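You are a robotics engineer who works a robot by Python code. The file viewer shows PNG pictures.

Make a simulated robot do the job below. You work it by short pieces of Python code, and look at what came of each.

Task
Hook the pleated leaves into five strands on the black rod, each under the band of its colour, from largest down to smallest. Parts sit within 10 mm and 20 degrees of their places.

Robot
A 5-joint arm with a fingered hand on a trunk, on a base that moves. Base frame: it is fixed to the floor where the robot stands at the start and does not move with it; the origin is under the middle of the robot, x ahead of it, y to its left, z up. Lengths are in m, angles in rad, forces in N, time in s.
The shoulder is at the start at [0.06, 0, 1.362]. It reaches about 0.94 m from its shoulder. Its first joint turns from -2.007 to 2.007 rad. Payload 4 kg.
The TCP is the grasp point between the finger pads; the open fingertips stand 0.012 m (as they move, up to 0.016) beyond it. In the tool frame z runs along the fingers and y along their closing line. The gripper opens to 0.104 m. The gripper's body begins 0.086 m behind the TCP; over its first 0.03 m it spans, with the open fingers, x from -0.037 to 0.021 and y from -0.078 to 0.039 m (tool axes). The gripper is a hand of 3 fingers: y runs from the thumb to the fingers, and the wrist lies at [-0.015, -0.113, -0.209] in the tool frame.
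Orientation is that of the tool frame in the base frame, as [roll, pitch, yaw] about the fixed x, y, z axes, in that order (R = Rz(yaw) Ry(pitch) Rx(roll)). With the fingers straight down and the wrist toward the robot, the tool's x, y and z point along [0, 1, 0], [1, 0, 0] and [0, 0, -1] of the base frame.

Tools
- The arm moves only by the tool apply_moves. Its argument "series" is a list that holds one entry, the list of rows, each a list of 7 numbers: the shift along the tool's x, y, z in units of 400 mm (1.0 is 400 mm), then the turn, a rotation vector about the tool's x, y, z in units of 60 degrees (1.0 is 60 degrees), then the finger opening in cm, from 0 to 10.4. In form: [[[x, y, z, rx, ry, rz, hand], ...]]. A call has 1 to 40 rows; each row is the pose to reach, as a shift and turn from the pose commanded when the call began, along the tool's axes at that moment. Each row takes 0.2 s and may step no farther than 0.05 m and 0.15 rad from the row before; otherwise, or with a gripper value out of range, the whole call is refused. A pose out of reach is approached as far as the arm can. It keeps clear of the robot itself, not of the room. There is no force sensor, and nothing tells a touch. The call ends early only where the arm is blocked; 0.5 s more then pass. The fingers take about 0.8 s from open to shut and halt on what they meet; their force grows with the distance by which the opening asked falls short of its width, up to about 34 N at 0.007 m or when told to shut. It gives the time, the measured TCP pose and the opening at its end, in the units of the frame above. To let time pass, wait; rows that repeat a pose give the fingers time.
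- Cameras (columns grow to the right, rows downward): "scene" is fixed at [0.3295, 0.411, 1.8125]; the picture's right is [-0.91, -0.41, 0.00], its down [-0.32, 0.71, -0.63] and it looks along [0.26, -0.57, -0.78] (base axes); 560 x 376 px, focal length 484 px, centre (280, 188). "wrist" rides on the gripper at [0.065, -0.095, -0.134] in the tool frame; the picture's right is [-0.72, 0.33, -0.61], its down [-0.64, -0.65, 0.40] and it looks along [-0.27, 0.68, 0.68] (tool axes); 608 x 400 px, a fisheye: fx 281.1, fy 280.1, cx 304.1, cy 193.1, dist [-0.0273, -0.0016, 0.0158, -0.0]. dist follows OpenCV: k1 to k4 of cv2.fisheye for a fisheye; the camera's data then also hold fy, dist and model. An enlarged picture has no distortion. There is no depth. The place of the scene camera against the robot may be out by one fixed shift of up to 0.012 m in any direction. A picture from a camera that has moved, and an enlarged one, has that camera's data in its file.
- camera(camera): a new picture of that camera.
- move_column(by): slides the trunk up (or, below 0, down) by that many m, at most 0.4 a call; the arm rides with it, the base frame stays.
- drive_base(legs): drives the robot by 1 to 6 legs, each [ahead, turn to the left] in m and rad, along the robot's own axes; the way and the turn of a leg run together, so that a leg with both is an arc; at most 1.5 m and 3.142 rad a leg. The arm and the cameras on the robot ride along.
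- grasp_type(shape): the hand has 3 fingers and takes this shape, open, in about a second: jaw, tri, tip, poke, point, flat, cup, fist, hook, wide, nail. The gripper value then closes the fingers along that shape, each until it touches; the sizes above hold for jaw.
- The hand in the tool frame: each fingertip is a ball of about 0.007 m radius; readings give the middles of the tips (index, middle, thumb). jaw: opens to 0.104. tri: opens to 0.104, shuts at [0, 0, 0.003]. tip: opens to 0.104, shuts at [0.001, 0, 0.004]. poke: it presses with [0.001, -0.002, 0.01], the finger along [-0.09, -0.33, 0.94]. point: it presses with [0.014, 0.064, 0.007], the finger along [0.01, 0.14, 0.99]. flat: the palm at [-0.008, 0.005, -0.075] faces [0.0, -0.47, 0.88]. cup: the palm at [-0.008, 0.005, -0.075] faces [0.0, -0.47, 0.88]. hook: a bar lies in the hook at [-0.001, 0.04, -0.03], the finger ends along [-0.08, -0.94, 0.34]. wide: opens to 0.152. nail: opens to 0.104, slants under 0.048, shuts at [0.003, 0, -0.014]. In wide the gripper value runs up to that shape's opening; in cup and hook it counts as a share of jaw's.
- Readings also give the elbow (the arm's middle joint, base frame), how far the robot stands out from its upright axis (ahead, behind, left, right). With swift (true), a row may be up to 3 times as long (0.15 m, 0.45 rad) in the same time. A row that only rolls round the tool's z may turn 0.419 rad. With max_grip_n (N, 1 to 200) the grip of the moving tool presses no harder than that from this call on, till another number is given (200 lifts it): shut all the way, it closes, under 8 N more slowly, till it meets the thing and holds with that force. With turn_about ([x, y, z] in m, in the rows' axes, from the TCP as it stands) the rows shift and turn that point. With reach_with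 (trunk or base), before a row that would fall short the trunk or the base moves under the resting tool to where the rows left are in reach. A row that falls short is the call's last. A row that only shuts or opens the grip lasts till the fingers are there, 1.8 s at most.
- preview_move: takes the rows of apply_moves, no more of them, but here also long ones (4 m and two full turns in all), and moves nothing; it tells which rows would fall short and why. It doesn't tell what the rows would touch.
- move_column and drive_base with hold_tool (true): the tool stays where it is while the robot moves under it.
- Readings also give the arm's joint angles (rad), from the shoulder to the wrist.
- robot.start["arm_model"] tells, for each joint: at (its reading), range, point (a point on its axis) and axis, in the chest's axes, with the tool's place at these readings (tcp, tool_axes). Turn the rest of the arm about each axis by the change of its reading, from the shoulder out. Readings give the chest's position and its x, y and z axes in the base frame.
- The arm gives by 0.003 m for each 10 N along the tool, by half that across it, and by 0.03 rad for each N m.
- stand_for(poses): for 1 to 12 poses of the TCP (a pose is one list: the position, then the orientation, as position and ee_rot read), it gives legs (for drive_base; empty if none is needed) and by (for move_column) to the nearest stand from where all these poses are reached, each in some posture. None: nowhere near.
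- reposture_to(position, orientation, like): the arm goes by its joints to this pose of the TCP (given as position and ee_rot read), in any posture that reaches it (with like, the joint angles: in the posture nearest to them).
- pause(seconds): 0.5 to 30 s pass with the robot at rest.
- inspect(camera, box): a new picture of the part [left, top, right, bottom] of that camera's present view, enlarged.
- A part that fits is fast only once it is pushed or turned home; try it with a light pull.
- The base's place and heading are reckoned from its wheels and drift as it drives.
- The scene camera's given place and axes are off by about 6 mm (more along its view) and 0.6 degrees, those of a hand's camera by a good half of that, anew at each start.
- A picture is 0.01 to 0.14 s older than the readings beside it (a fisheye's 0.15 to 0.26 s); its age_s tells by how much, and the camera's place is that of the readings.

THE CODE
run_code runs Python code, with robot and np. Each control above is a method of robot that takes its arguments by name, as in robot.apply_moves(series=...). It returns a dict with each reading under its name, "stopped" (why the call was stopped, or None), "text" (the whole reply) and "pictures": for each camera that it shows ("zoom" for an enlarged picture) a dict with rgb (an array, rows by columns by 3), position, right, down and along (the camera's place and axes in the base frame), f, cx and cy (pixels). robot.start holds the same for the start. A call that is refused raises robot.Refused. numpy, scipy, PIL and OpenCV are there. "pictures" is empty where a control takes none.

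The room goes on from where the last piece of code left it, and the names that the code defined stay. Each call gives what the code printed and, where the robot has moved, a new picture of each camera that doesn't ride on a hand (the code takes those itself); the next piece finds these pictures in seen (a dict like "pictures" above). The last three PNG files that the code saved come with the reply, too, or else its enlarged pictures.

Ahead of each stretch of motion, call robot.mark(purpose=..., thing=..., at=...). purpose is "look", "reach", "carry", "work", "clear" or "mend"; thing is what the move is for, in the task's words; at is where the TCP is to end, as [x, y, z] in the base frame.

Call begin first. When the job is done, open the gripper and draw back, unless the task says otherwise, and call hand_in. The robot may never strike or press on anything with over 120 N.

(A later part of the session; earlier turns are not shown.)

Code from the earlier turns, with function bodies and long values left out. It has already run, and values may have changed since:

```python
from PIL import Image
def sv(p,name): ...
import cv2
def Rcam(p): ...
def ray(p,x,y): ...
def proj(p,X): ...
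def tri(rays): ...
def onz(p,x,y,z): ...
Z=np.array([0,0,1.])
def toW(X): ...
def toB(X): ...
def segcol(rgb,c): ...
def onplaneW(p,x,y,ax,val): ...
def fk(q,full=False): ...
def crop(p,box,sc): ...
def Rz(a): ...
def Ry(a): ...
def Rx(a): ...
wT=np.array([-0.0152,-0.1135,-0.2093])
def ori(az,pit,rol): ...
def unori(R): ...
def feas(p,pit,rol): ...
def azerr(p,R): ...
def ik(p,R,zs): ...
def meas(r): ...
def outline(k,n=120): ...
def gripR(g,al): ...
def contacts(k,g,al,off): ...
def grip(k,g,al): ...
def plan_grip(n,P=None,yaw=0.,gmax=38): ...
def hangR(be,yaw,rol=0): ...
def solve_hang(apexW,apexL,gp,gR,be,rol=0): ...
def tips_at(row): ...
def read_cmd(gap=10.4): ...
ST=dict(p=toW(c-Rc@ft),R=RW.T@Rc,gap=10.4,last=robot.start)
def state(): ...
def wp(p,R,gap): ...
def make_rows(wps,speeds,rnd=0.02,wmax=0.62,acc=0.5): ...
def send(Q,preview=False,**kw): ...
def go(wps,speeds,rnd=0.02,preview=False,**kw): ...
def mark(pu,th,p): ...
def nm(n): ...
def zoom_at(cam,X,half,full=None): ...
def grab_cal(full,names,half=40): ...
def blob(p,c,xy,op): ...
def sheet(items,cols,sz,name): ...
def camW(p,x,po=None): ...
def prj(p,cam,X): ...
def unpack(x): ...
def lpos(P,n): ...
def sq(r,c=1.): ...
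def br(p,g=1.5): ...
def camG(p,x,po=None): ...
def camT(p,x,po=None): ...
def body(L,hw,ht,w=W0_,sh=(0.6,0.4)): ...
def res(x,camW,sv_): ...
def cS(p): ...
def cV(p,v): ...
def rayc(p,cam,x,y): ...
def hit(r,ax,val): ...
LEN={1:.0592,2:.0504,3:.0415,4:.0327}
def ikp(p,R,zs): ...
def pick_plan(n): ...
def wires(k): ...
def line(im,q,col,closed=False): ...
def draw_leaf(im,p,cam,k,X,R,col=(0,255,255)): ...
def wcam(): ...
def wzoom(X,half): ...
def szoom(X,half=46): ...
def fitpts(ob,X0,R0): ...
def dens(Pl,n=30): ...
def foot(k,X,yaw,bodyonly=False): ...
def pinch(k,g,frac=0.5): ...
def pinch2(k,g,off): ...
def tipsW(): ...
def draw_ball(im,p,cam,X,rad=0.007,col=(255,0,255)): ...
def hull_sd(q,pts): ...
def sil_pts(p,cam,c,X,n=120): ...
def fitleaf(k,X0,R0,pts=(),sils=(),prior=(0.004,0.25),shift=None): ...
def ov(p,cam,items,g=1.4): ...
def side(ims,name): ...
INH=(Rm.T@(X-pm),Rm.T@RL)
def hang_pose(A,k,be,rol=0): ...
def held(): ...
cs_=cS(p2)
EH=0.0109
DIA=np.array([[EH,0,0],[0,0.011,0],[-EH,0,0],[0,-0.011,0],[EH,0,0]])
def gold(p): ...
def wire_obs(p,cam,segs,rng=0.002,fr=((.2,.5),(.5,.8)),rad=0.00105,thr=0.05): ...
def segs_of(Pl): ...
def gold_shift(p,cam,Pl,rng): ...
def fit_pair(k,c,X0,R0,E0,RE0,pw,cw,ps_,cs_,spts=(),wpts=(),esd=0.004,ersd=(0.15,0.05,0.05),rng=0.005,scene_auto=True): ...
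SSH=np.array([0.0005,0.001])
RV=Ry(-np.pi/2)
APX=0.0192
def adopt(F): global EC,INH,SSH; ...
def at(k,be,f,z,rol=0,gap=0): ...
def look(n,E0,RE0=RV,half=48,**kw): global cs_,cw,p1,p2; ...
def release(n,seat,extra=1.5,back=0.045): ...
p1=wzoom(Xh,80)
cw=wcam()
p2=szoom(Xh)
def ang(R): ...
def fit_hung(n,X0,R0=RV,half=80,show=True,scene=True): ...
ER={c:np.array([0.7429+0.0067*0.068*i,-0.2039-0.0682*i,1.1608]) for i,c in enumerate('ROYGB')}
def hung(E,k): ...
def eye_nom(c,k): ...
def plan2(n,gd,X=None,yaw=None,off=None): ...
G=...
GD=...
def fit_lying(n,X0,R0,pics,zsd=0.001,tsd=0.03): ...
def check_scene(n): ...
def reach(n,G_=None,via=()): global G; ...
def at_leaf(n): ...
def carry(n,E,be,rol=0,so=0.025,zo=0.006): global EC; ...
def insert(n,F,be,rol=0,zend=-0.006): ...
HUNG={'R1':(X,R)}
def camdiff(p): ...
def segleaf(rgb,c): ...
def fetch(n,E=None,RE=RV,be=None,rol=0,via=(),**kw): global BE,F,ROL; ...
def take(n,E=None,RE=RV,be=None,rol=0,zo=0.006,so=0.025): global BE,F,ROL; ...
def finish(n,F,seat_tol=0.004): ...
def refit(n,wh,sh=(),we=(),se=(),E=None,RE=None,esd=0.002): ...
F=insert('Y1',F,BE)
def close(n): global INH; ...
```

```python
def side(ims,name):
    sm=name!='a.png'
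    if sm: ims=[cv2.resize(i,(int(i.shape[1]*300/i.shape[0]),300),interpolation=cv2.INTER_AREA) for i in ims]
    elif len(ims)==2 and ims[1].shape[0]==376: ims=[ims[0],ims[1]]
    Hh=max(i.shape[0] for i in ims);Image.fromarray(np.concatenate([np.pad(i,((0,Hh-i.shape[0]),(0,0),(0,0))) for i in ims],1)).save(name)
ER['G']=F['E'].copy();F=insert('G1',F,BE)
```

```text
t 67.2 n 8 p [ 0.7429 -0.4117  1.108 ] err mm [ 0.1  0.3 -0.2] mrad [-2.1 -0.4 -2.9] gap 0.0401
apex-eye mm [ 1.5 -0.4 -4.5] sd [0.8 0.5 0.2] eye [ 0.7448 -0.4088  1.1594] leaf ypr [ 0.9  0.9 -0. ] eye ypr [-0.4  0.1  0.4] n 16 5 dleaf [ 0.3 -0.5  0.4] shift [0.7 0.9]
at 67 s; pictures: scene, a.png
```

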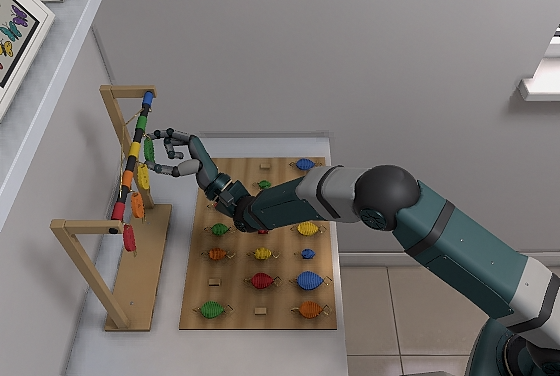

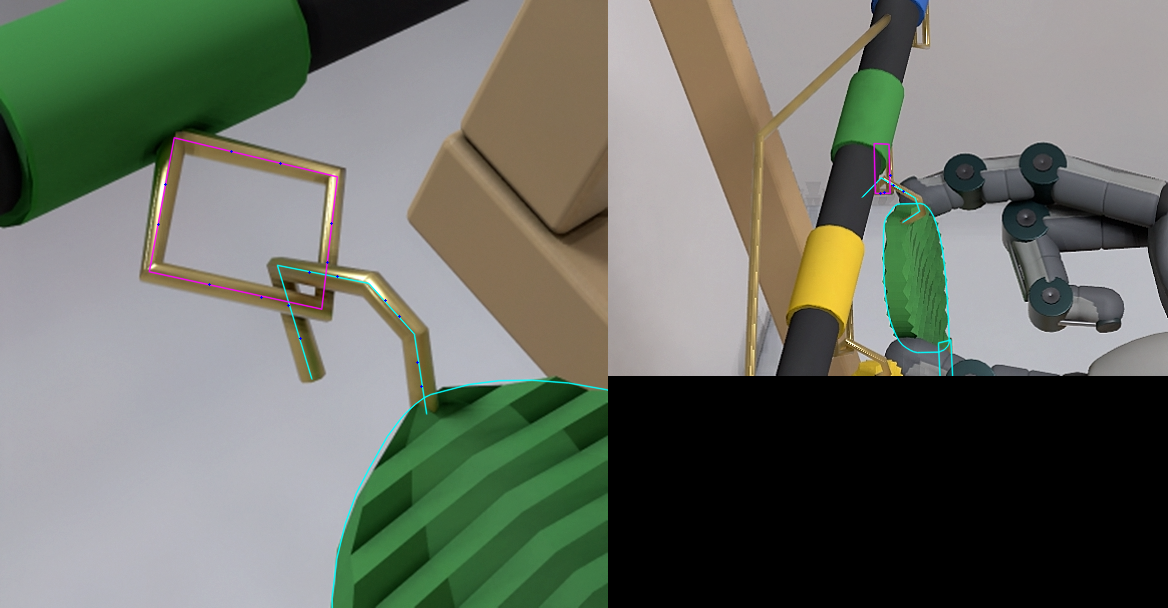

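```python
finish('G1',F)
if abs(HUNG['G1'][0][2]-1.105)<0.004: fetch('B1')
```

```text
t 69.2 n 5 p [ 0.6975 -0.4084  1.1087] err mm [-0.4 -0.3  0.5] mrad [ 2.7  5.1 -2. ] gap 0.0613
G1 hangs at [ 0.7442 -0.4101  1.1058] d [-0.6 -1.3  1.8] ypr [ 0.6 -1.6 -0.7]
B1 scene: off its place by [-0.2  0.3 -0. ] yaw 1.7
t 73.2 n 18 p [ 0.4208 -0.2877  0.8033] err mm [ 0.1 -0.4  0.4] mrad [-0.3 -0.7 -1. ] gap 0.0644
B1 wrist: off by [-0.2  0.7 -0.4] yaw -2.6 tips z [0.7995 0.7997]
t 75.1 n 1 p [ 0.4208 -0.2878  0.8035] err mm [ 0.2 -0.5  0.6] mrad [-0.3 -0.7 -1. ] gap 0.0409
gap 0.0409 expected 0.0466
t 79.3 n 18 p [ 0.7145 -0.4761  1.1197] err mm [-1.3 -0.6 -0.8] mrad [-1.5  1.4 -2. ] gap 0.0404
apex-eye mm [-24.8   2.9   7.4] sd [1.6 1.1 0.7] eye [ 0.7432 -0.4771  1.1592] leaf ypr [-7.1 -0.3 -0.6] eye ypr [-0.5  2.1  1. ] n 15 8 dleaf [ 0.  -0.   0.6] shift [0.3 1.7]
at 79 s; pictures: scene, c.png, b.png, a.png
```

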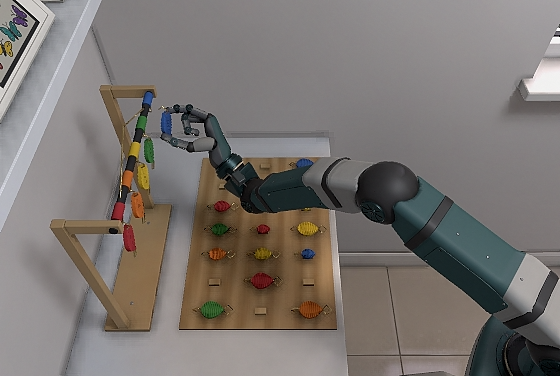

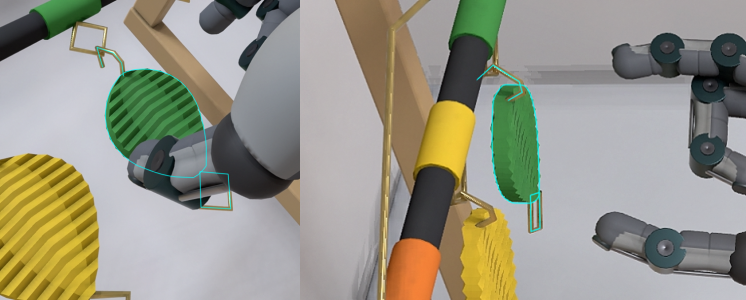

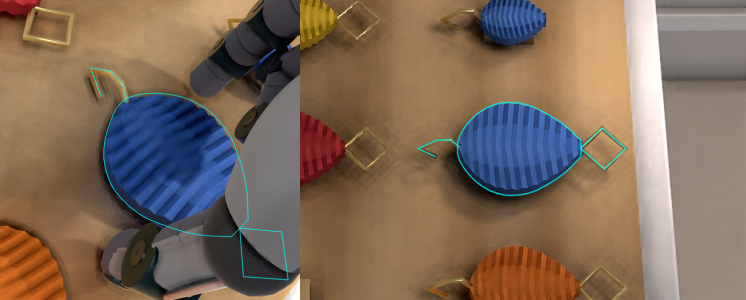

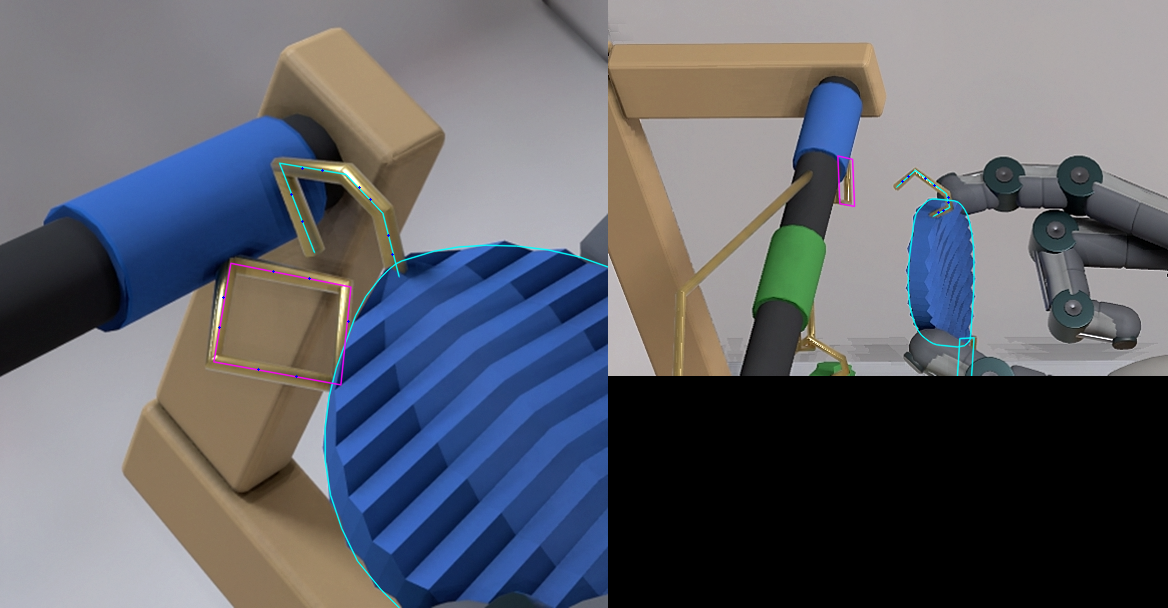

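```python
F=refit('B1',{3:(277,164),4:(316,252),2:(346,168)},{3:(915,171),4:(896,188)},we={0:(229,262),1:(212,362),3:(347,285)},se={2:(850,202)},E=ER['B'],RE=RV)
ER['B']=F['E'].copy();F=insert('B1',F,BE)
```

```text
apex-eye mm [-26.2   3.8   6.8] sd [0.3 0.2 0.2] eye [ 0.7443 -0.4777  1.1597] leaf ypr [-7.   0.1 -0.6] eye ypr [-0.3  1.  -0.1] n 15 11 dleaf [ 0.9 -0.5  0.2] shift [-0.2  1.4]
t 81.2 n 8 p [ 0.743  -0.4792  1.1076] err mm [ 0.8 -0.2 -0.1] mrad [0.6 0.7 2. ] gap 0.0398
apex-eye mm [ 7.6 -3.6 -4.1] sd [1.  0.6 0.4] eye [ 0.7452 -0.4775  1.1592] leaf ypr [-1.9  8.8  2.7] eye ypr [-0.7  3.  -0.4] n 14 4 dleaf [-0.8 -1.2  1.4] shift [0.2 1.2]
at 81 s; pictures: scene, a.png
```

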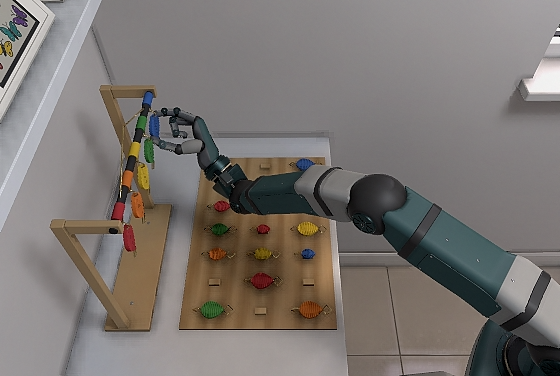

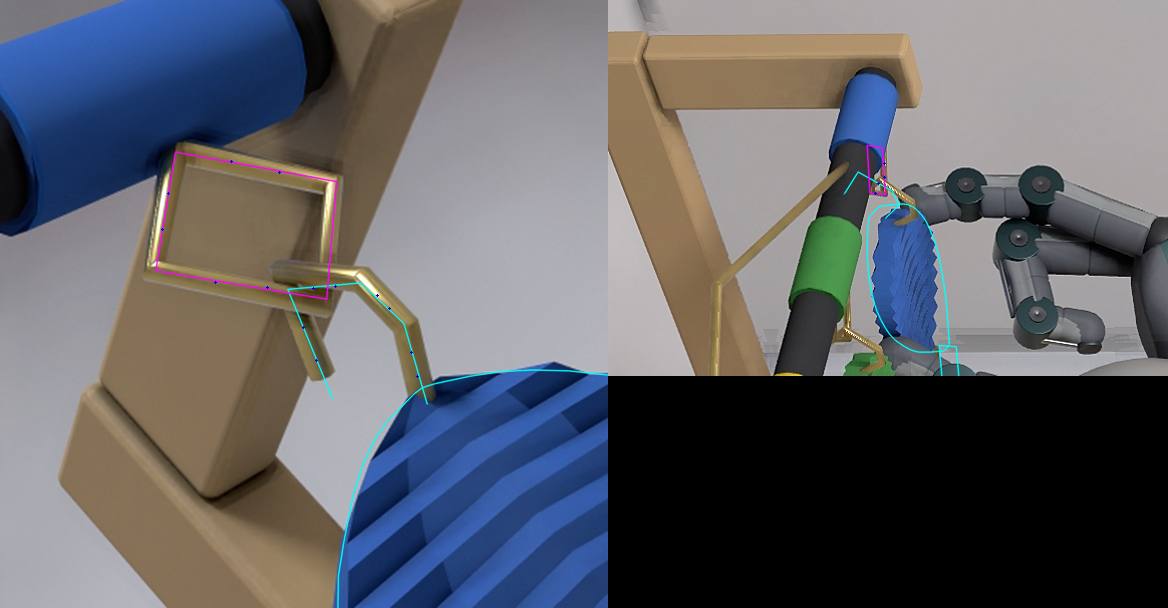

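```python
F=refit('B1',{3:(277,269),4:(322,374),2:(364,277),1:(410,326)},{3:(880,178)},we={0:(177,150),1:(152,273),3:(334,183),2:(325,308)},E=ER['B'],RE=RV)
HUNG['R1']=(np.array([0.7436,-0.205,1.106]),Rz(np.radians(8.6))@RV)
def eye_of(n):
    """eye under the leaf above n (taken as hanging plumb)"""
    up=n[0]+str(int(n[1])-1);X,R=HUNG[up];k=int(up[1]);R0=Rz(np.radians(ang(R)[0]))@RV
    E=X-Z*(LEN[k]/2+EH);E[:2]=0.5*(E[:2]+ER[n[0]][:2]);return E,R0
if np.linalg.norm(F['A']-F['E']-[0,0,-0.0055])<0.003:
    finish('B1',F)
    if abs(HUNG['B1'][0][2]-1.105)<0.004: fetch('R2',*eye_of('R2'))
```

```text
apex-eye mm [ 0.7 -0.1 -4.6] sd [0.4 0.3 0.2] eye [ 0.7451 -0.4772  1.1589] leaf ypr [-5.5 -1.2  0. ] eye ypr [ 0.9 -0.1 -0.5] n 11 10 dleaf [ 0.9 -0.3  0.3] shift [0.8 0.4]
t 83.2 n 5 p [ 0.6975 -0.4762  1.1076] err mm [ 0.2 -1.1 -0.1] mrad [ 3.9  4.6 -1.7] gap 0.0604
B1 hangs at [ 0.7446 -0.4802  1.1064] d [-0.5 -3.1  2.9] ypr [-3.7 -0.7 -2.4]
R2 scene: off its place by [ 0.1  0.2 -0. ] yaw 1.9
t 87.7 n 20 p [ 0.531  -0.2868  0.8029] err mm [ 0.1 -0.7 -0.1] mrad [ 1. -2. -6.] gap 0.056
R2 wrist: off by [ 0.4 -0.2 -0.7] yaw -2.4 tips z [0.7991 0.8   ]
t 89.0 n 1 p [ 0.5311 -0.2868  0.8025] err mm [ 0.3 -0.7 -0.5] mrad [ 1. -2. -6.] gap 0.0344
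gap 0.0344 expected 0.0405
t 92.8 n 17 p [ 0.7152 -0.2102  1.031 ] err mm [-0.5 -1.  -0.1] mrad [-2.  -1.8 -2. ] gap 0.0357
apex-eye mm [-25.4  -3.1   7.6] sd [0.4 0.2 0.2] eye [ 0.7435 -0.2033  1.0639] leaf ypr [ 5.  -0.5 -2.8] eye ypr [8.2 0.4 0.7] n 16 12 dleaf [ 0.9 -0.8  0.2] shift [0.7 1. ]
at 93 s; pictures: scene, c.png, b.png, a.png
```

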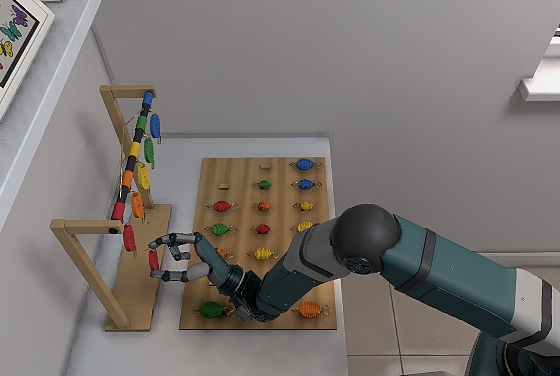

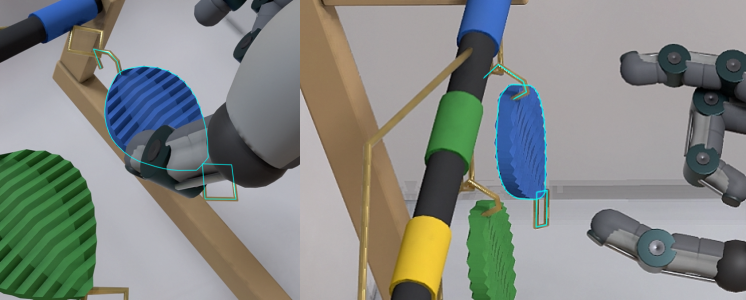

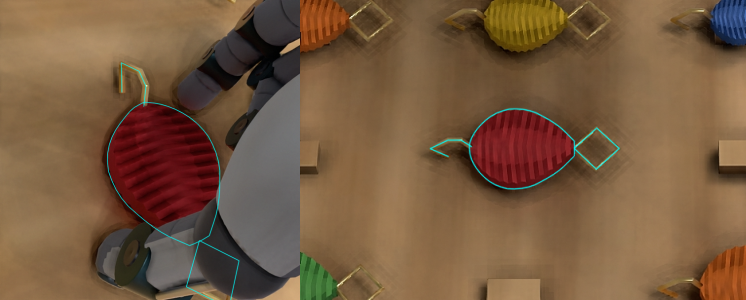

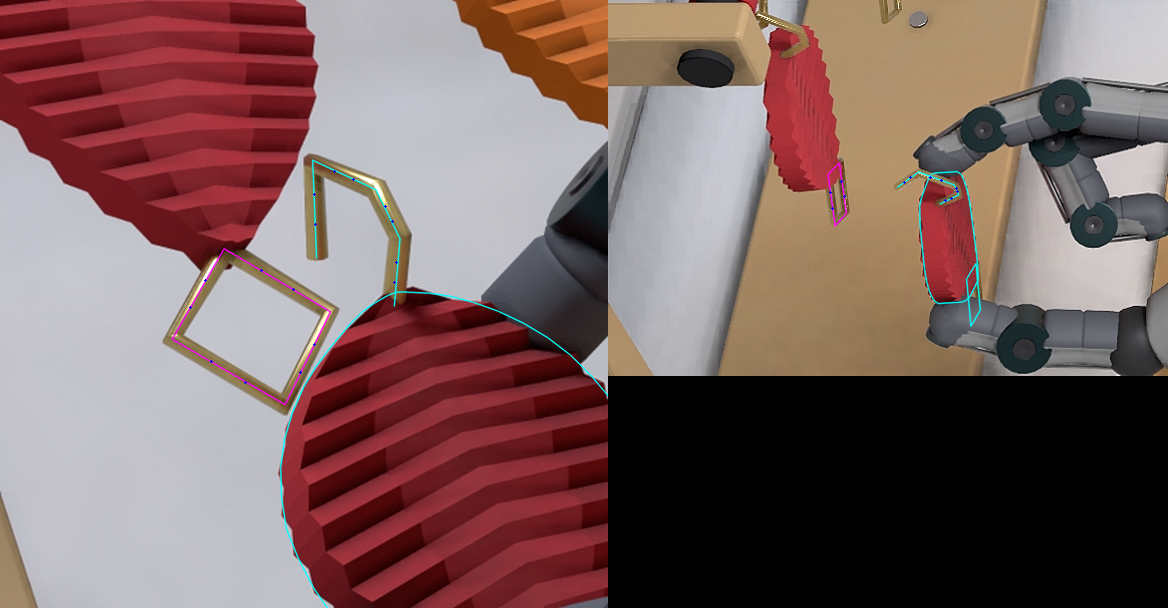

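```python
F=insert('R2',F,BE)
```

```text
t 94.7 n 8 p [ 0.7412 -0.2044  1.0185] err mm [ 0.5 -0.1  1.2] mrad [-1.9 -0.3 -1.6] gap 0.0357
apex-eye mm [-0.3  0.6 -5.4] sd [0.4 0.2 0.2] eye [ 0.744  -0.2025  1.0643] leaf ypr [ 7.4 -0.1 -0.1] eye ypr [7.3 0.1 1.2] n 16 11 dleaf [-0.7  0.4 -0.2] shift [1.4 0.3]
at 95 s; pictures: scene, a.png
```

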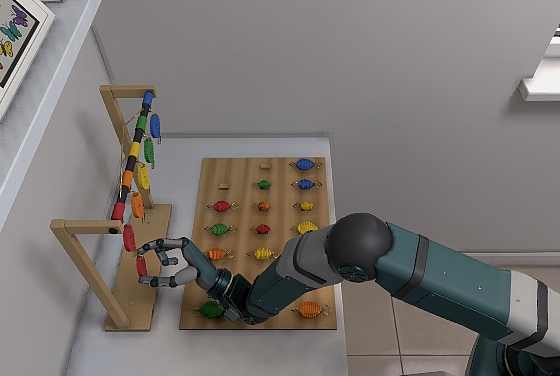

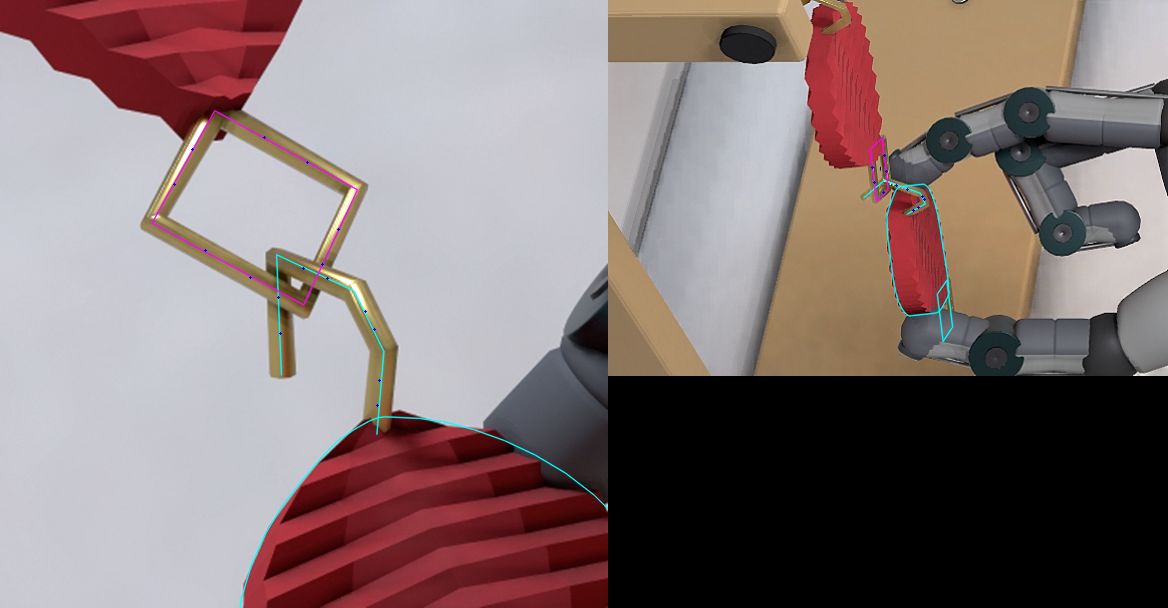

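```python
def zok(n): 
    k=int(n[1]);d=HUNG[n][0]-hung(eye_nom(n[0],k),k);print('from nominal place',(d*1e3).round(1));return abs(d[2])<0.005 and np.linalg.norm(d)<0.012
finish('R2',F)
GD['O2']=42
if zok('R2'): fetch('O2',*eye_of('O2'))
```

```text
t 96.9 n 5 p [ 0.6945 -0.2005  1.0186] err mm [-1.4 -0.2  1.3] mrad [ 2.   0.8 -0.4] gap 0.0536
R2 hangs at [ 0.7419 -0.2023  1.0158] d [-2.2  0.2  2.5] ypr [7.5 0.6 2. ]
from nominal place [-1.   1.6  1.9]
O2 scene: off its place by [0.8 0.9 0. ] yaw 5.9
t 101.0 n 18 p [ 0.4204 -0.2154  0.8026] err mm [-0.5 -0.1 -0.4] mrad [ 2.2 -0.1 -4.2] gap 0.0558
O2 wrist: off by [-1.4  3.5  0.5] yaw -0.4 tips z [0.7992 0.7996]
leaf not as expected
at 101 s; pictures: scene, c.png, b.png
```

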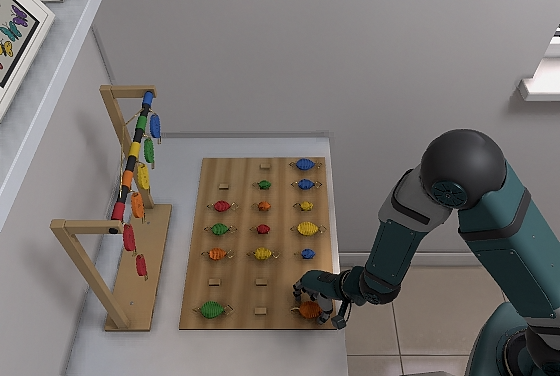

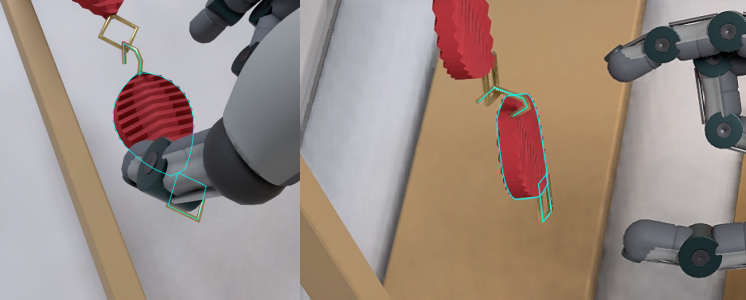

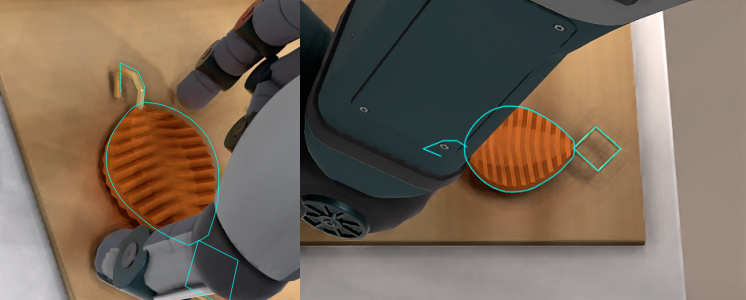

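```python
take('O2',*eye_of('O2'))
```

```text
t 102.7 n 1 p [ 0.4202 -0.2152  0.8026] err mm [-0.8 -0.  -0.4] mrad [ 3.7  1.2 -4.8] gap 0.0349
gap 0.0349 expected 0.0405
t 106.6 n 17 p [ 0.7121 -0.275   1.0303] err mm [-3.6  0.4  0.8] mrad [ 2.3 -1.6  0.7] gap 0.0345
apex-eye mm [-22.8   3.2   4.9] sd [1.  0.6 0.4] eye [ 0.7409 -0.2768  1.0664] leaf ypr [ 0.8  0.9 -0.4] eye ypr [ 3.7  1.6 -1.4] n 15 2 dleaf [ 2.3 -0.9 -0.1] shift [0.3 1. ]
at 107 s; pictures: scene, a.png
```

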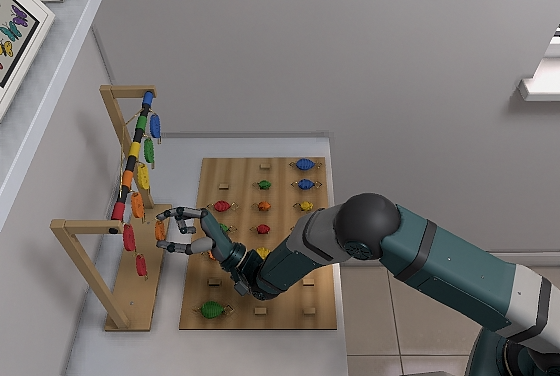

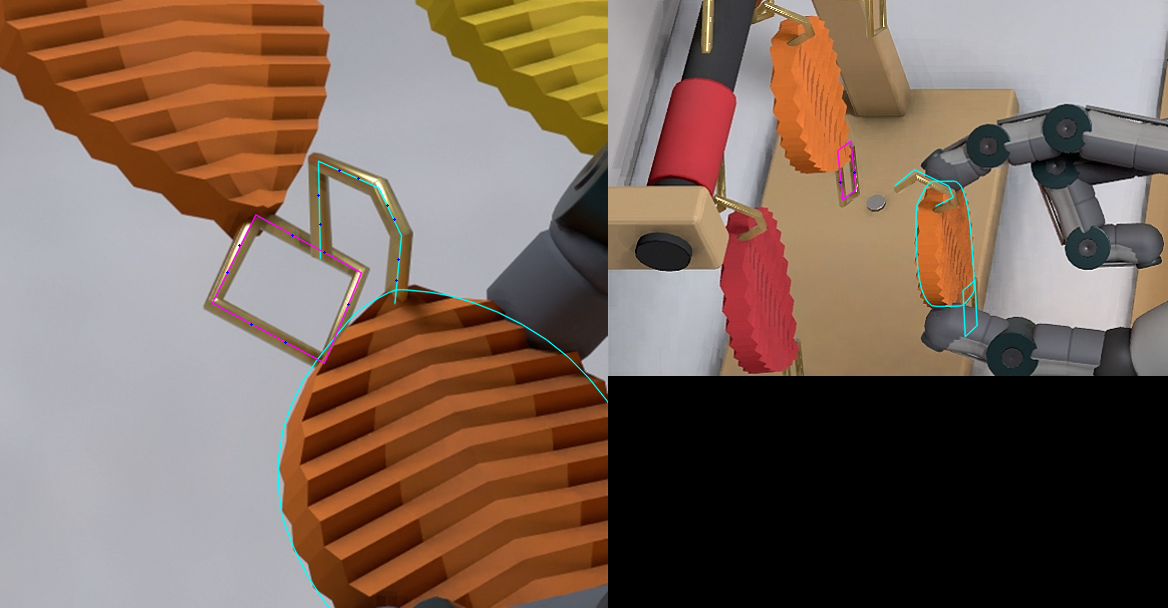

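```python
print(camdiff(p1))
F=refit('O2',{3:(316,159),2:(382,183),1:(406,235)},{3:(916,174),4:(896,190)},se={1:(843,205),2:(857,197)})
F=insert('O2',F,BE)
```

```text
(array([0.5, 0.3, 0.6]), array([ 1.3, -0. , -1.4]), 'vs cmd', array([-3.1,  0.6,  1.4]), array([ 3.5, -1.6, -0.7]))
apex-eye mm [-23.    3.3   5. ] sd [0.3 0.2 0.2] eye [ 0.7405 -0.2766  1.0662] leaf ypr [ 0.4  0.5 -1.1] eye ypr [ 3.4  2.1 -0.2] n 14 7 dleaf [ 1.3 -0.7  0.6] shift [0.2 2.5]
t 108.3 n 7 p [ 0.7386 -0.2789  1.0188] err mm [-0.5 -1.   0.4] mrad [-0.3  3.  -0.2] gap 0.0345
apex-eye mm [ 0.9 -0.7 -5.5] sd [0.8 0.5 0.3] eye [ 0.7426 -0.277   1.0649] leaf ypr [2.8 0.4 1.7] eye ypr [ 2.9  1.3 -0.9] n 15 5 dleaf [-0.6  1.4 -0.3] shift [0.5 1.5]
at 108 s; pictures: scene, a.png
```

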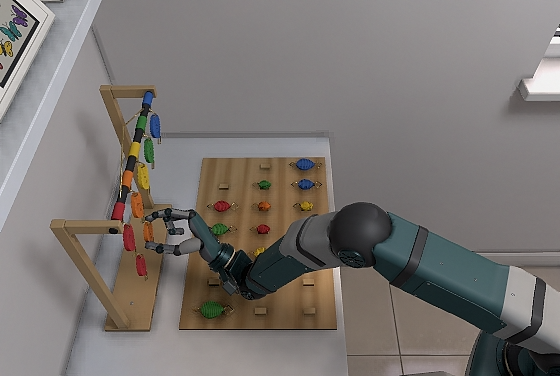

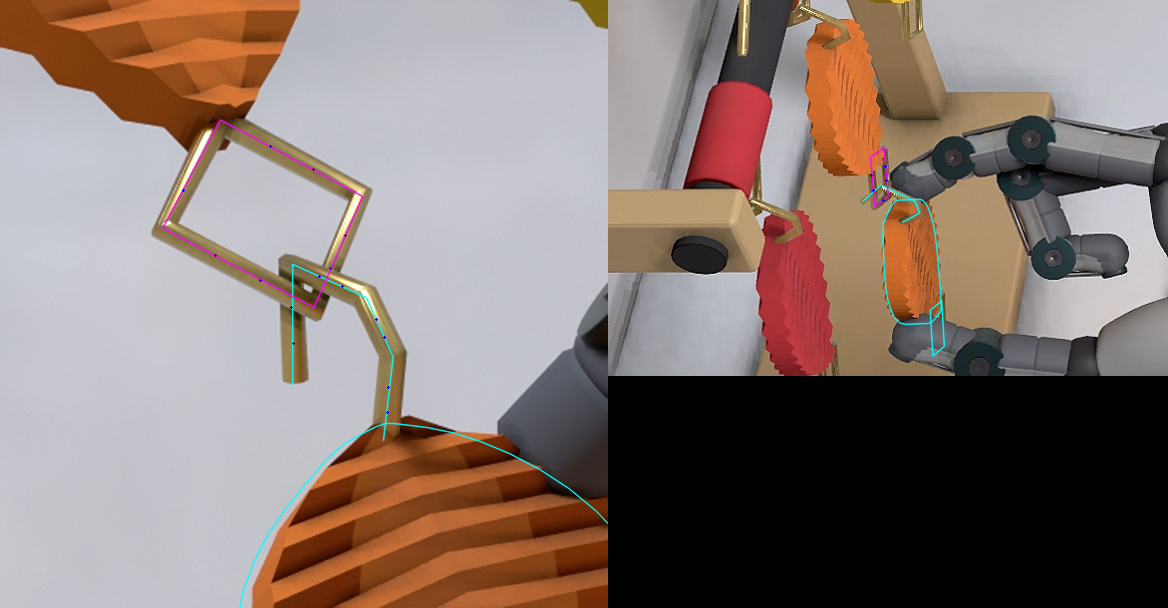

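```python
finish('O2',F)
if zok('O2'): fetch('Y2',*eye_of('Y2'))
```

```text
t 110.5 n 5 p [ 0.6937 -0.2749  1.0185] err mm [-0.6 -0.9  0.1] mrad [5.2 2.8 1.2] gap 0.0531
O2 hangs at [ 0.7412 -0.2758  1.0148] d [-1.4  1.2  0.9] ypr [1.3 0.1 0.2]
from nominal place [-2.9 -3.7  1.3]
Y2 scene: off its place by [  0.9 -62.5   0. ] yaw -8.8
t 114.6 n 19 p [ 0.4215 -0.4297  0.802 ] err mm [-0.9  0.4 -1.1] mrad [ 2.5 -0.9 -2.1] gap 0.0551
Y2 wrist: off by [-1.4  2.7 -1.3] yaw -2.2 tips z [0.798  0.7995]
t 116.3 n 1 p [ 0.4212 -0.4296  0.8024] err mm [-1.2  0.5 -0.7] mrad [ 0.6 -2.1 -2.3] gap 0.0347
gap 0.0347 expected 0.0398
t 120.4 n 18 p [ 0.7167 -0.3451  1.029 ] err mm [-0.4 -0.2 -0.4] mrad [ 1.2 -1.   1.2] gap 0.033
apex-eye mm [-24.5  -3.9   5.9] sd [0.4 0.3 0.2] eye [ 0.7451 -0.3408  1.0638] leaf ypr [4.7 0.7 1.6] eye ypr [ 1.8  0.6 -0.8] n 16 8 dleaf [ 0.7 -0.5 -0.7] shift [1.7 1.4]
at 120 s; pictures: scene, c.png, b.png, a.png
```

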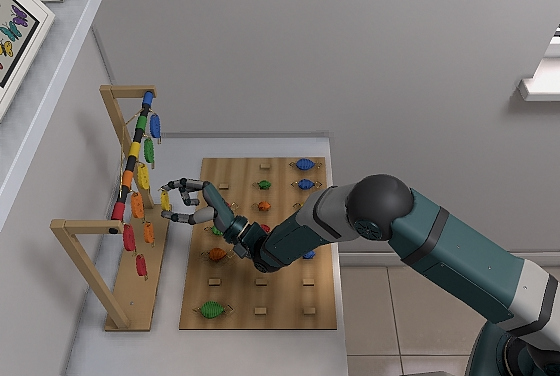

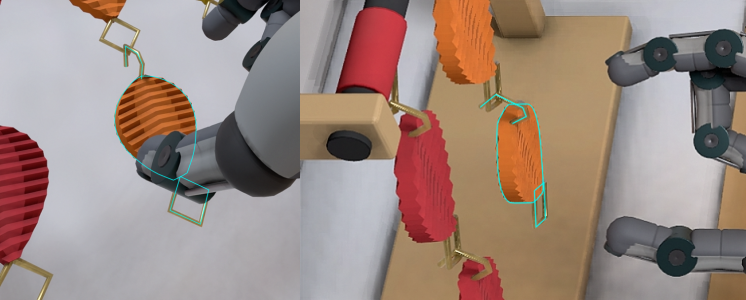

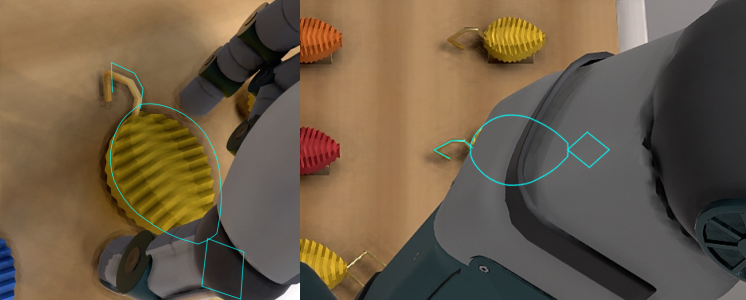

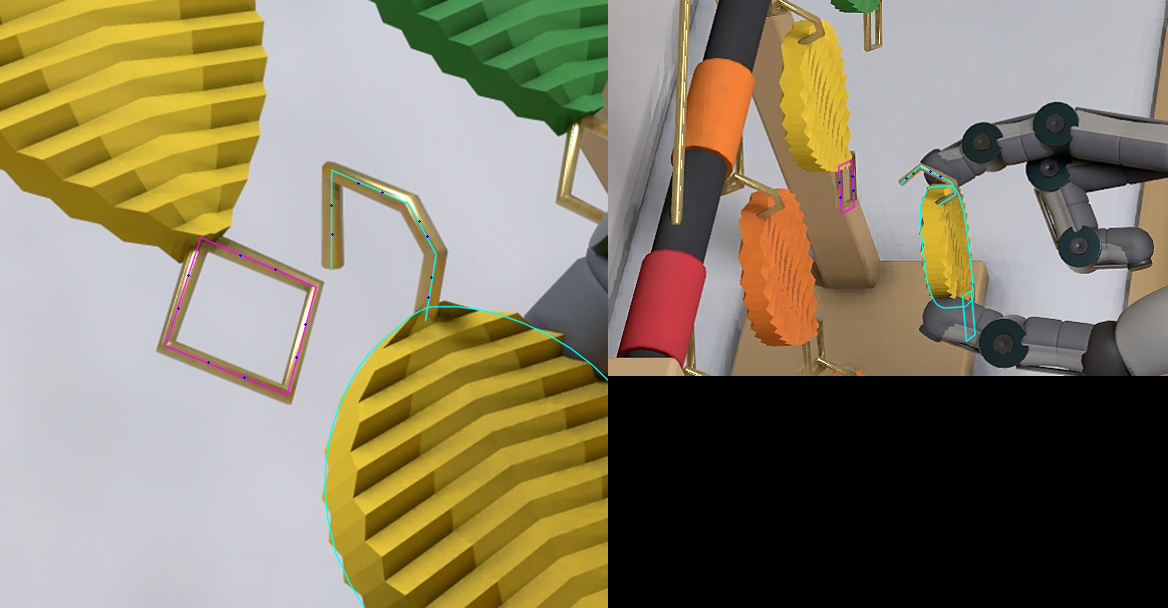

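```python
F=insert('Y2',F,BE)
```

```text
t 122.0 n 7 p [ 0.7418 -0.3426  1.0182] err mm [-0.4 -0.5  0.8] mrad [4.7 1.5 0.9] gap 0.0343
apex-eye mm [ 1.3  0.4 -4.9] sd [1.  0.6 0.3] eye [ 0.7449 -0.3416  1.0636] leaf ypr [ 6.3  1.6 -0.5] eye ypr [ 0.  -0.  -0.5] n 16 5 dleaf [-0.1 -0.6 -0.2] shift [0.8 1.2]
at 122 s; pictures: scene, a.png
```

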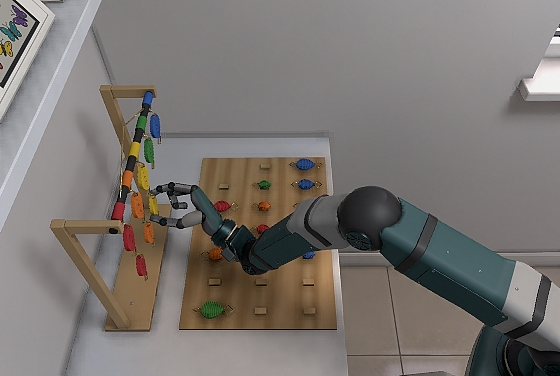

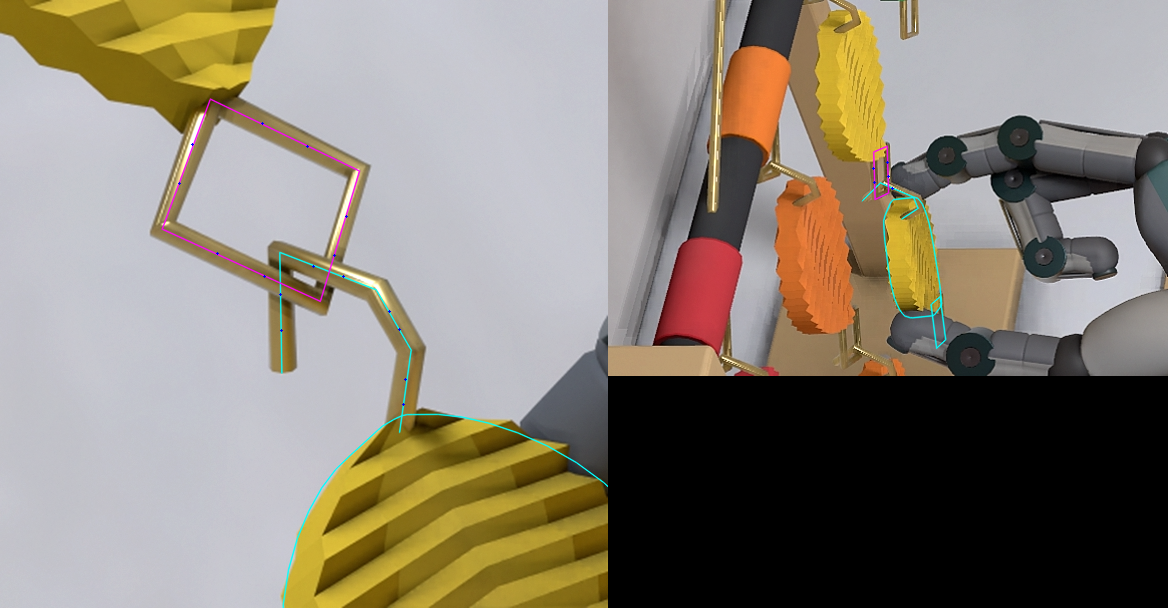

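```python
finish('Y2',F);zok('Y2')
for gd in (26,30,36):
    G_=plan2('G2',gd)
    for rol in (-8,0,8):
        for be in (78,84,90):
            p,R,hy=solve_hang(eye_nom('G',2)-0.006*Z,np.array([LEN[2]/2+APX,0,0]),G_['gp'],G_['gR'],np.radians(be),np.radians(rol))
            print(gd,round(np.degrees(G_['al'])),rol,be,'yaw %.1f wz %.3f'%(np.degrees(hy),(p+R@wT)[2]),ikp(p,R,1.11))
```

```text
t 124.1 n 5 p [ 0.6962 -0.3386  1.0164] err mm [-1.1 -0.4 -1. ] mrad [-0.8  3.5 -2.8] gap 0.0526
Y2 hangs at [ 0.7458 -0.3425  1.0142] d [ 0.9 -0.9  1.5] ypr [4.  0.9 0.1]
from nominal place [ 2.1 -1.1  1.6]
26 43 -8 78 yaw -16.3 wz 0.859 [ 1.49  0.93 -1.56]
26 43 -8 84 yaw -15.4 wz 0.840 [ 1.65  0.65 -1.53]
26 43 -8 90 yaw -14.0 wz 0.824 None
26 43 0 78 yaw -9.7 wz 0.862 [ 1.47  0.97 -1.53]
26 43 0 84 yaw -7.5 wz 0.843 [ 1.61  0.72 -1.52]
26 43 0 90 yaw -4.5 wz 0.826 None
26 43 8 78 yaw -3.9 wz 0.868 [ 1.43  1.04 -1.5 ]
26 43 8 84 yaw -0.6 wz 0.850 [ 1.55  0.83 -1.5 ]
26 43 8 90 yaw 3.4 wz 0.833 [ 1.72  0.51 -1.44]
30 36 -8 78 yaw -18.0 wz 0.876 [ 1.4   1.08 -1.54]
30 36 -8 84 yaw -17.5 wz 0.856 [ 1.52  0.87 -1.56]
30 36 -8 90 yaw -16.7 wz 0.838 [ 1.7   0.54 -1.51]
30 36 0 78 yaw -12.2 wz 0.879 [ 1.38  1.1  -1.51]
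30 36 0 84 yaw -10.5 wz 0.858 [ 1.5   0.91 -1.53]
30 36 0 90 yaw -8.2 wz 0.840 [ 1.66  0.62 -1.5 ]
30 36 8 78 yaw -7.0 wz 0.884 [ 1.35  1.15 -1.48]
30 36 8 84 yaw -4.3 wz 0.864 [ 1.46  0.98 -1.51]
30 36 8 90 yaw -0.9 wz 0.846 [ 1.59  0.75 -1.5 ]
36 29 -8 78 yaw -19.6 wz 0.897 [ 1.31  1.21 -1.51]
36 29 -8 84 yaw -19.5 wz 0.875 [ 1.41  1.05 -1.55]
36 29 -8 90 yaw -19.1 wz 0.856 [ 1.54  0.83 -1.57]
36 29 0 78 yaw -14.6 wz 0.899 [ 1.3   1.22 -1.48]
36 29 0 84 yaw -13.3 wz 0.877 [ 1.4   1.06 -1.52]
36 29 0 90 yaw -11.6 wz 0.857 [ 1.52  0.86 -1.54]
36 29 8 78 yaw -10.1 wz 0.904 [ 1.28  1.26 -1.44]
36 29 8 84 yaw -7.8 wz 0.882 [ 1.37  1.11 -1.49]
36 29 8 90 yaw -5.0 wz 0.862 [ 1.48  0.93 -1.51]
at 124 s; pictures: scene, c.png
```

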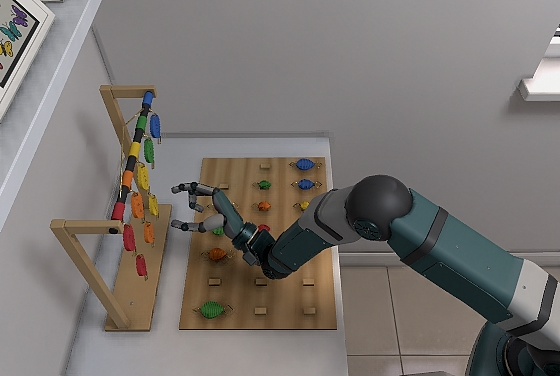

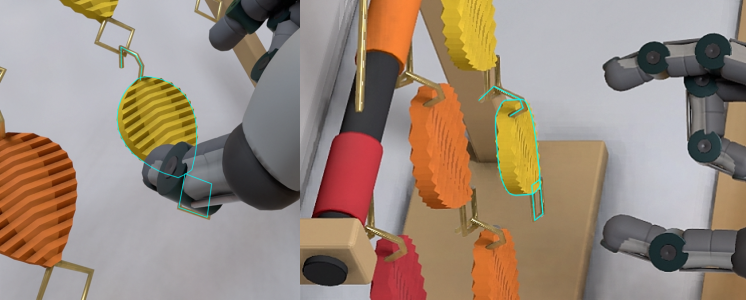

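```python
GD['G2']=34
fetch('G2',*eye_of('G2'),be=np.radians(85),rol=np.radians(7))
```

```text
G2 scene: off its place by [ 0.1  0.2 -0. ] yaw 0.5
t 127.6 n 15 p [ 0.6383 -0.213   0.8028] err mm [-0.5  1.5  0.2] mrad [ 0.1 -2.6 -2.8] gap 0.0559
G2 wrist: off by [0.7 1.8 0.2] yaw -3.9 tips z [0.7989 0.8005]
t 129.3 n 1 p [ 0.6381 -0.2132  0.8025] err mm [-0.7  1.2 -0.1] mrad [ 0.1 -2.6 -2.8] gap 0.0351
gap 0.0351 expected 0.0399
t 133.1 n 17 p [ 0.7104 -0.4036  1.0298] err mm [-3.1  0.6 -0.2] mrad [-0.8 -2.8  1.1] gap 0.0337
apex-eye mm [-28.7   1.1   8.4] sd [1.8 1.  0.8] eye [ 0.7457 -0.4088  1.0633] leaf ypr [-7.9  5.2  7.6] eye ypr [ 1.2 -0.3 -1. ] n 12 6 dleaf [ 0.5 -0.5  0.9] shift [0.6 1.8]
at 133 s; pictures: scene, b.png, a.png
```

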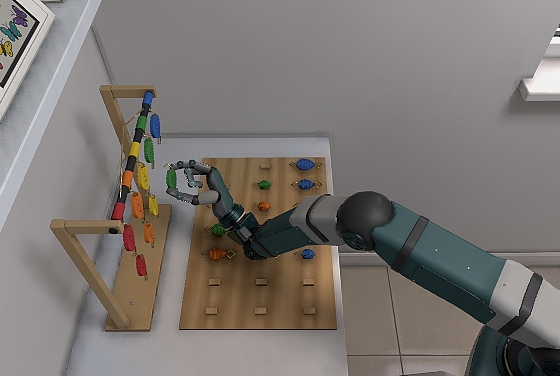

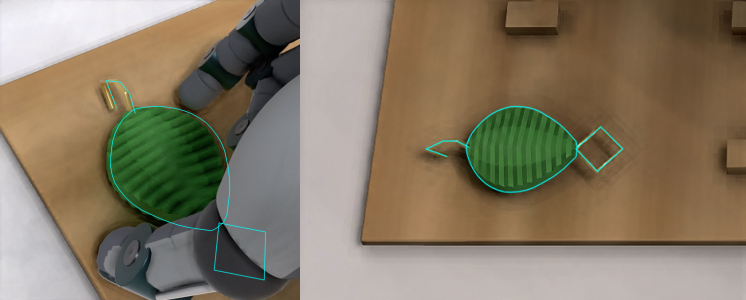

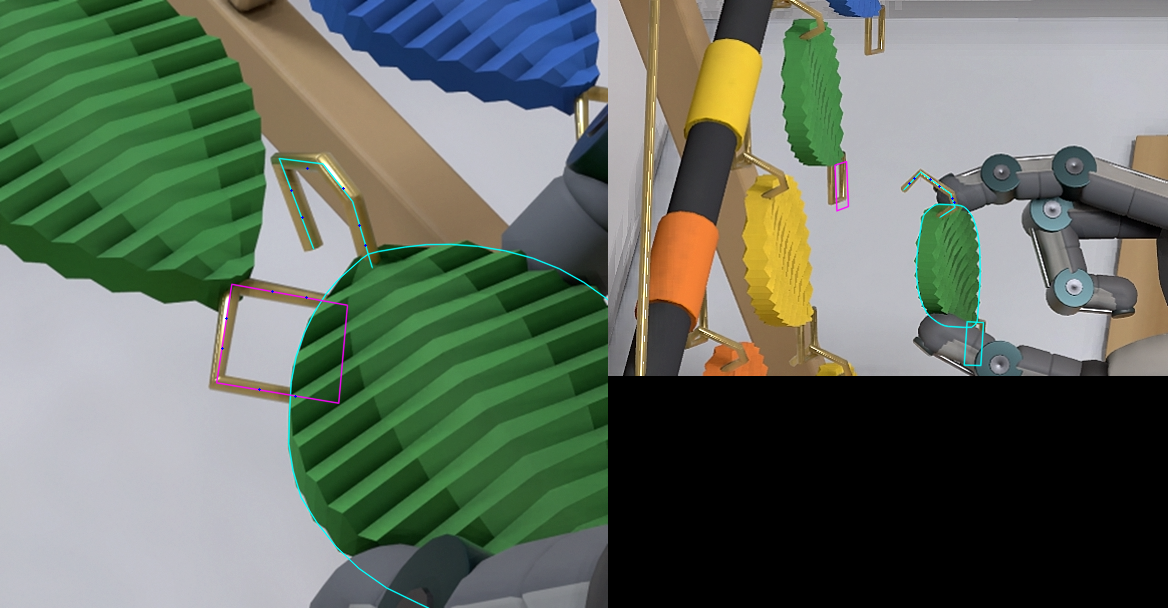

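```python
F=refit('G2',{3:(276,159),4:(314,248),2:(323,159)},{3:(920,172),4:(904,189)},we={1:(215,382)},se={1:(831,202),2:(844,199),3:(842,155)},esd=0.004)
```

```text
apex-eye mm [-30.7   2.6   7.3] sd [0.2 0.2 0.2] eye [ 0.7468 -0.4095  1.0639] leaf ypr [-8.4  5.5  7.3] eye ypr [ 0.4 -0.2 -0.5] n 12 11 dleaf [ 0.6 -0.2 -0.2] shift [-0.1  0.5]
at 133 s; pictures: a.png
```

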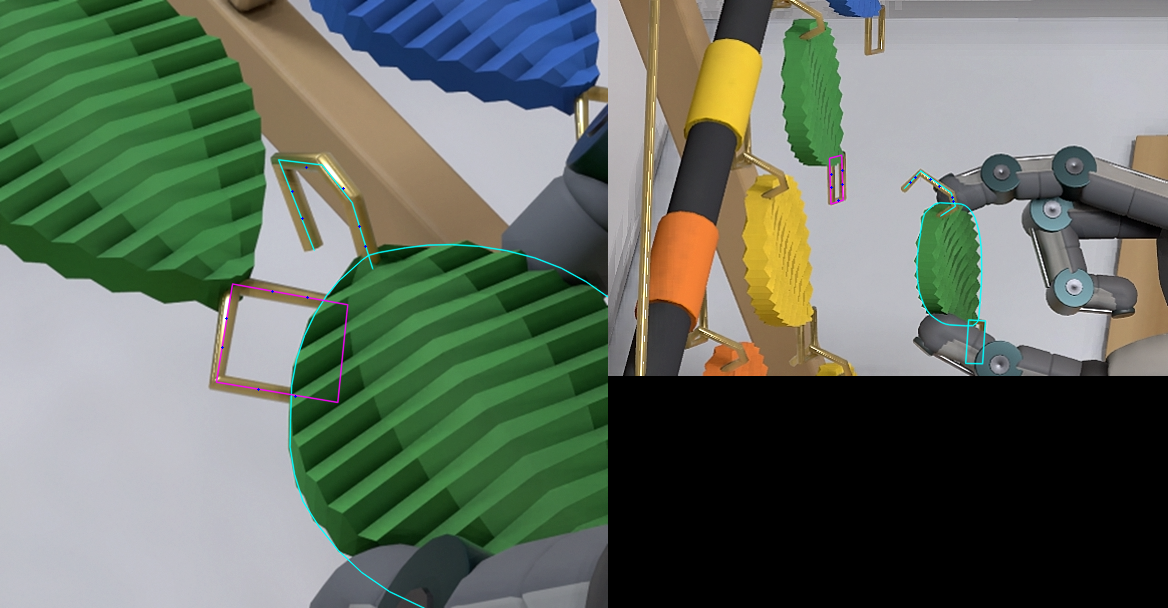

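```python
def adopt(F):
    global INH,EC,SSH
    pm,Rm=meas(ST['last']);INH=(Rm.T@(F['X']-pm),Rm.T@F['R']);EC=F['E']+0.3*(ST['p']-pm)-np.array([0,0,0.0005]);SSH=0.5*(SSH+F['sh'])
F=insert('G2',F,BE,ROL)
```

```text
t 135.0 n 8 p [ 0.7401 -0.4061  1.0167] err mm [-2.3 -0.1  0.6] mrad [-0.9  3.  -0.7] gap 0.0337
apex-eye mm [ 0.1  0.6 -3.8] sd [0.4 0.2 0.2] eye [ 0.7466 -0.4091  1.0633] leaf ypr [-5.8  4.7  5.7] eye ypr [-0.1 -1.9 -0.9] n 15 10 dleaf [ 1.1 -0.6  1.2] shift [0.  0.6]
at 135 s; pictures: scene, a.png
```

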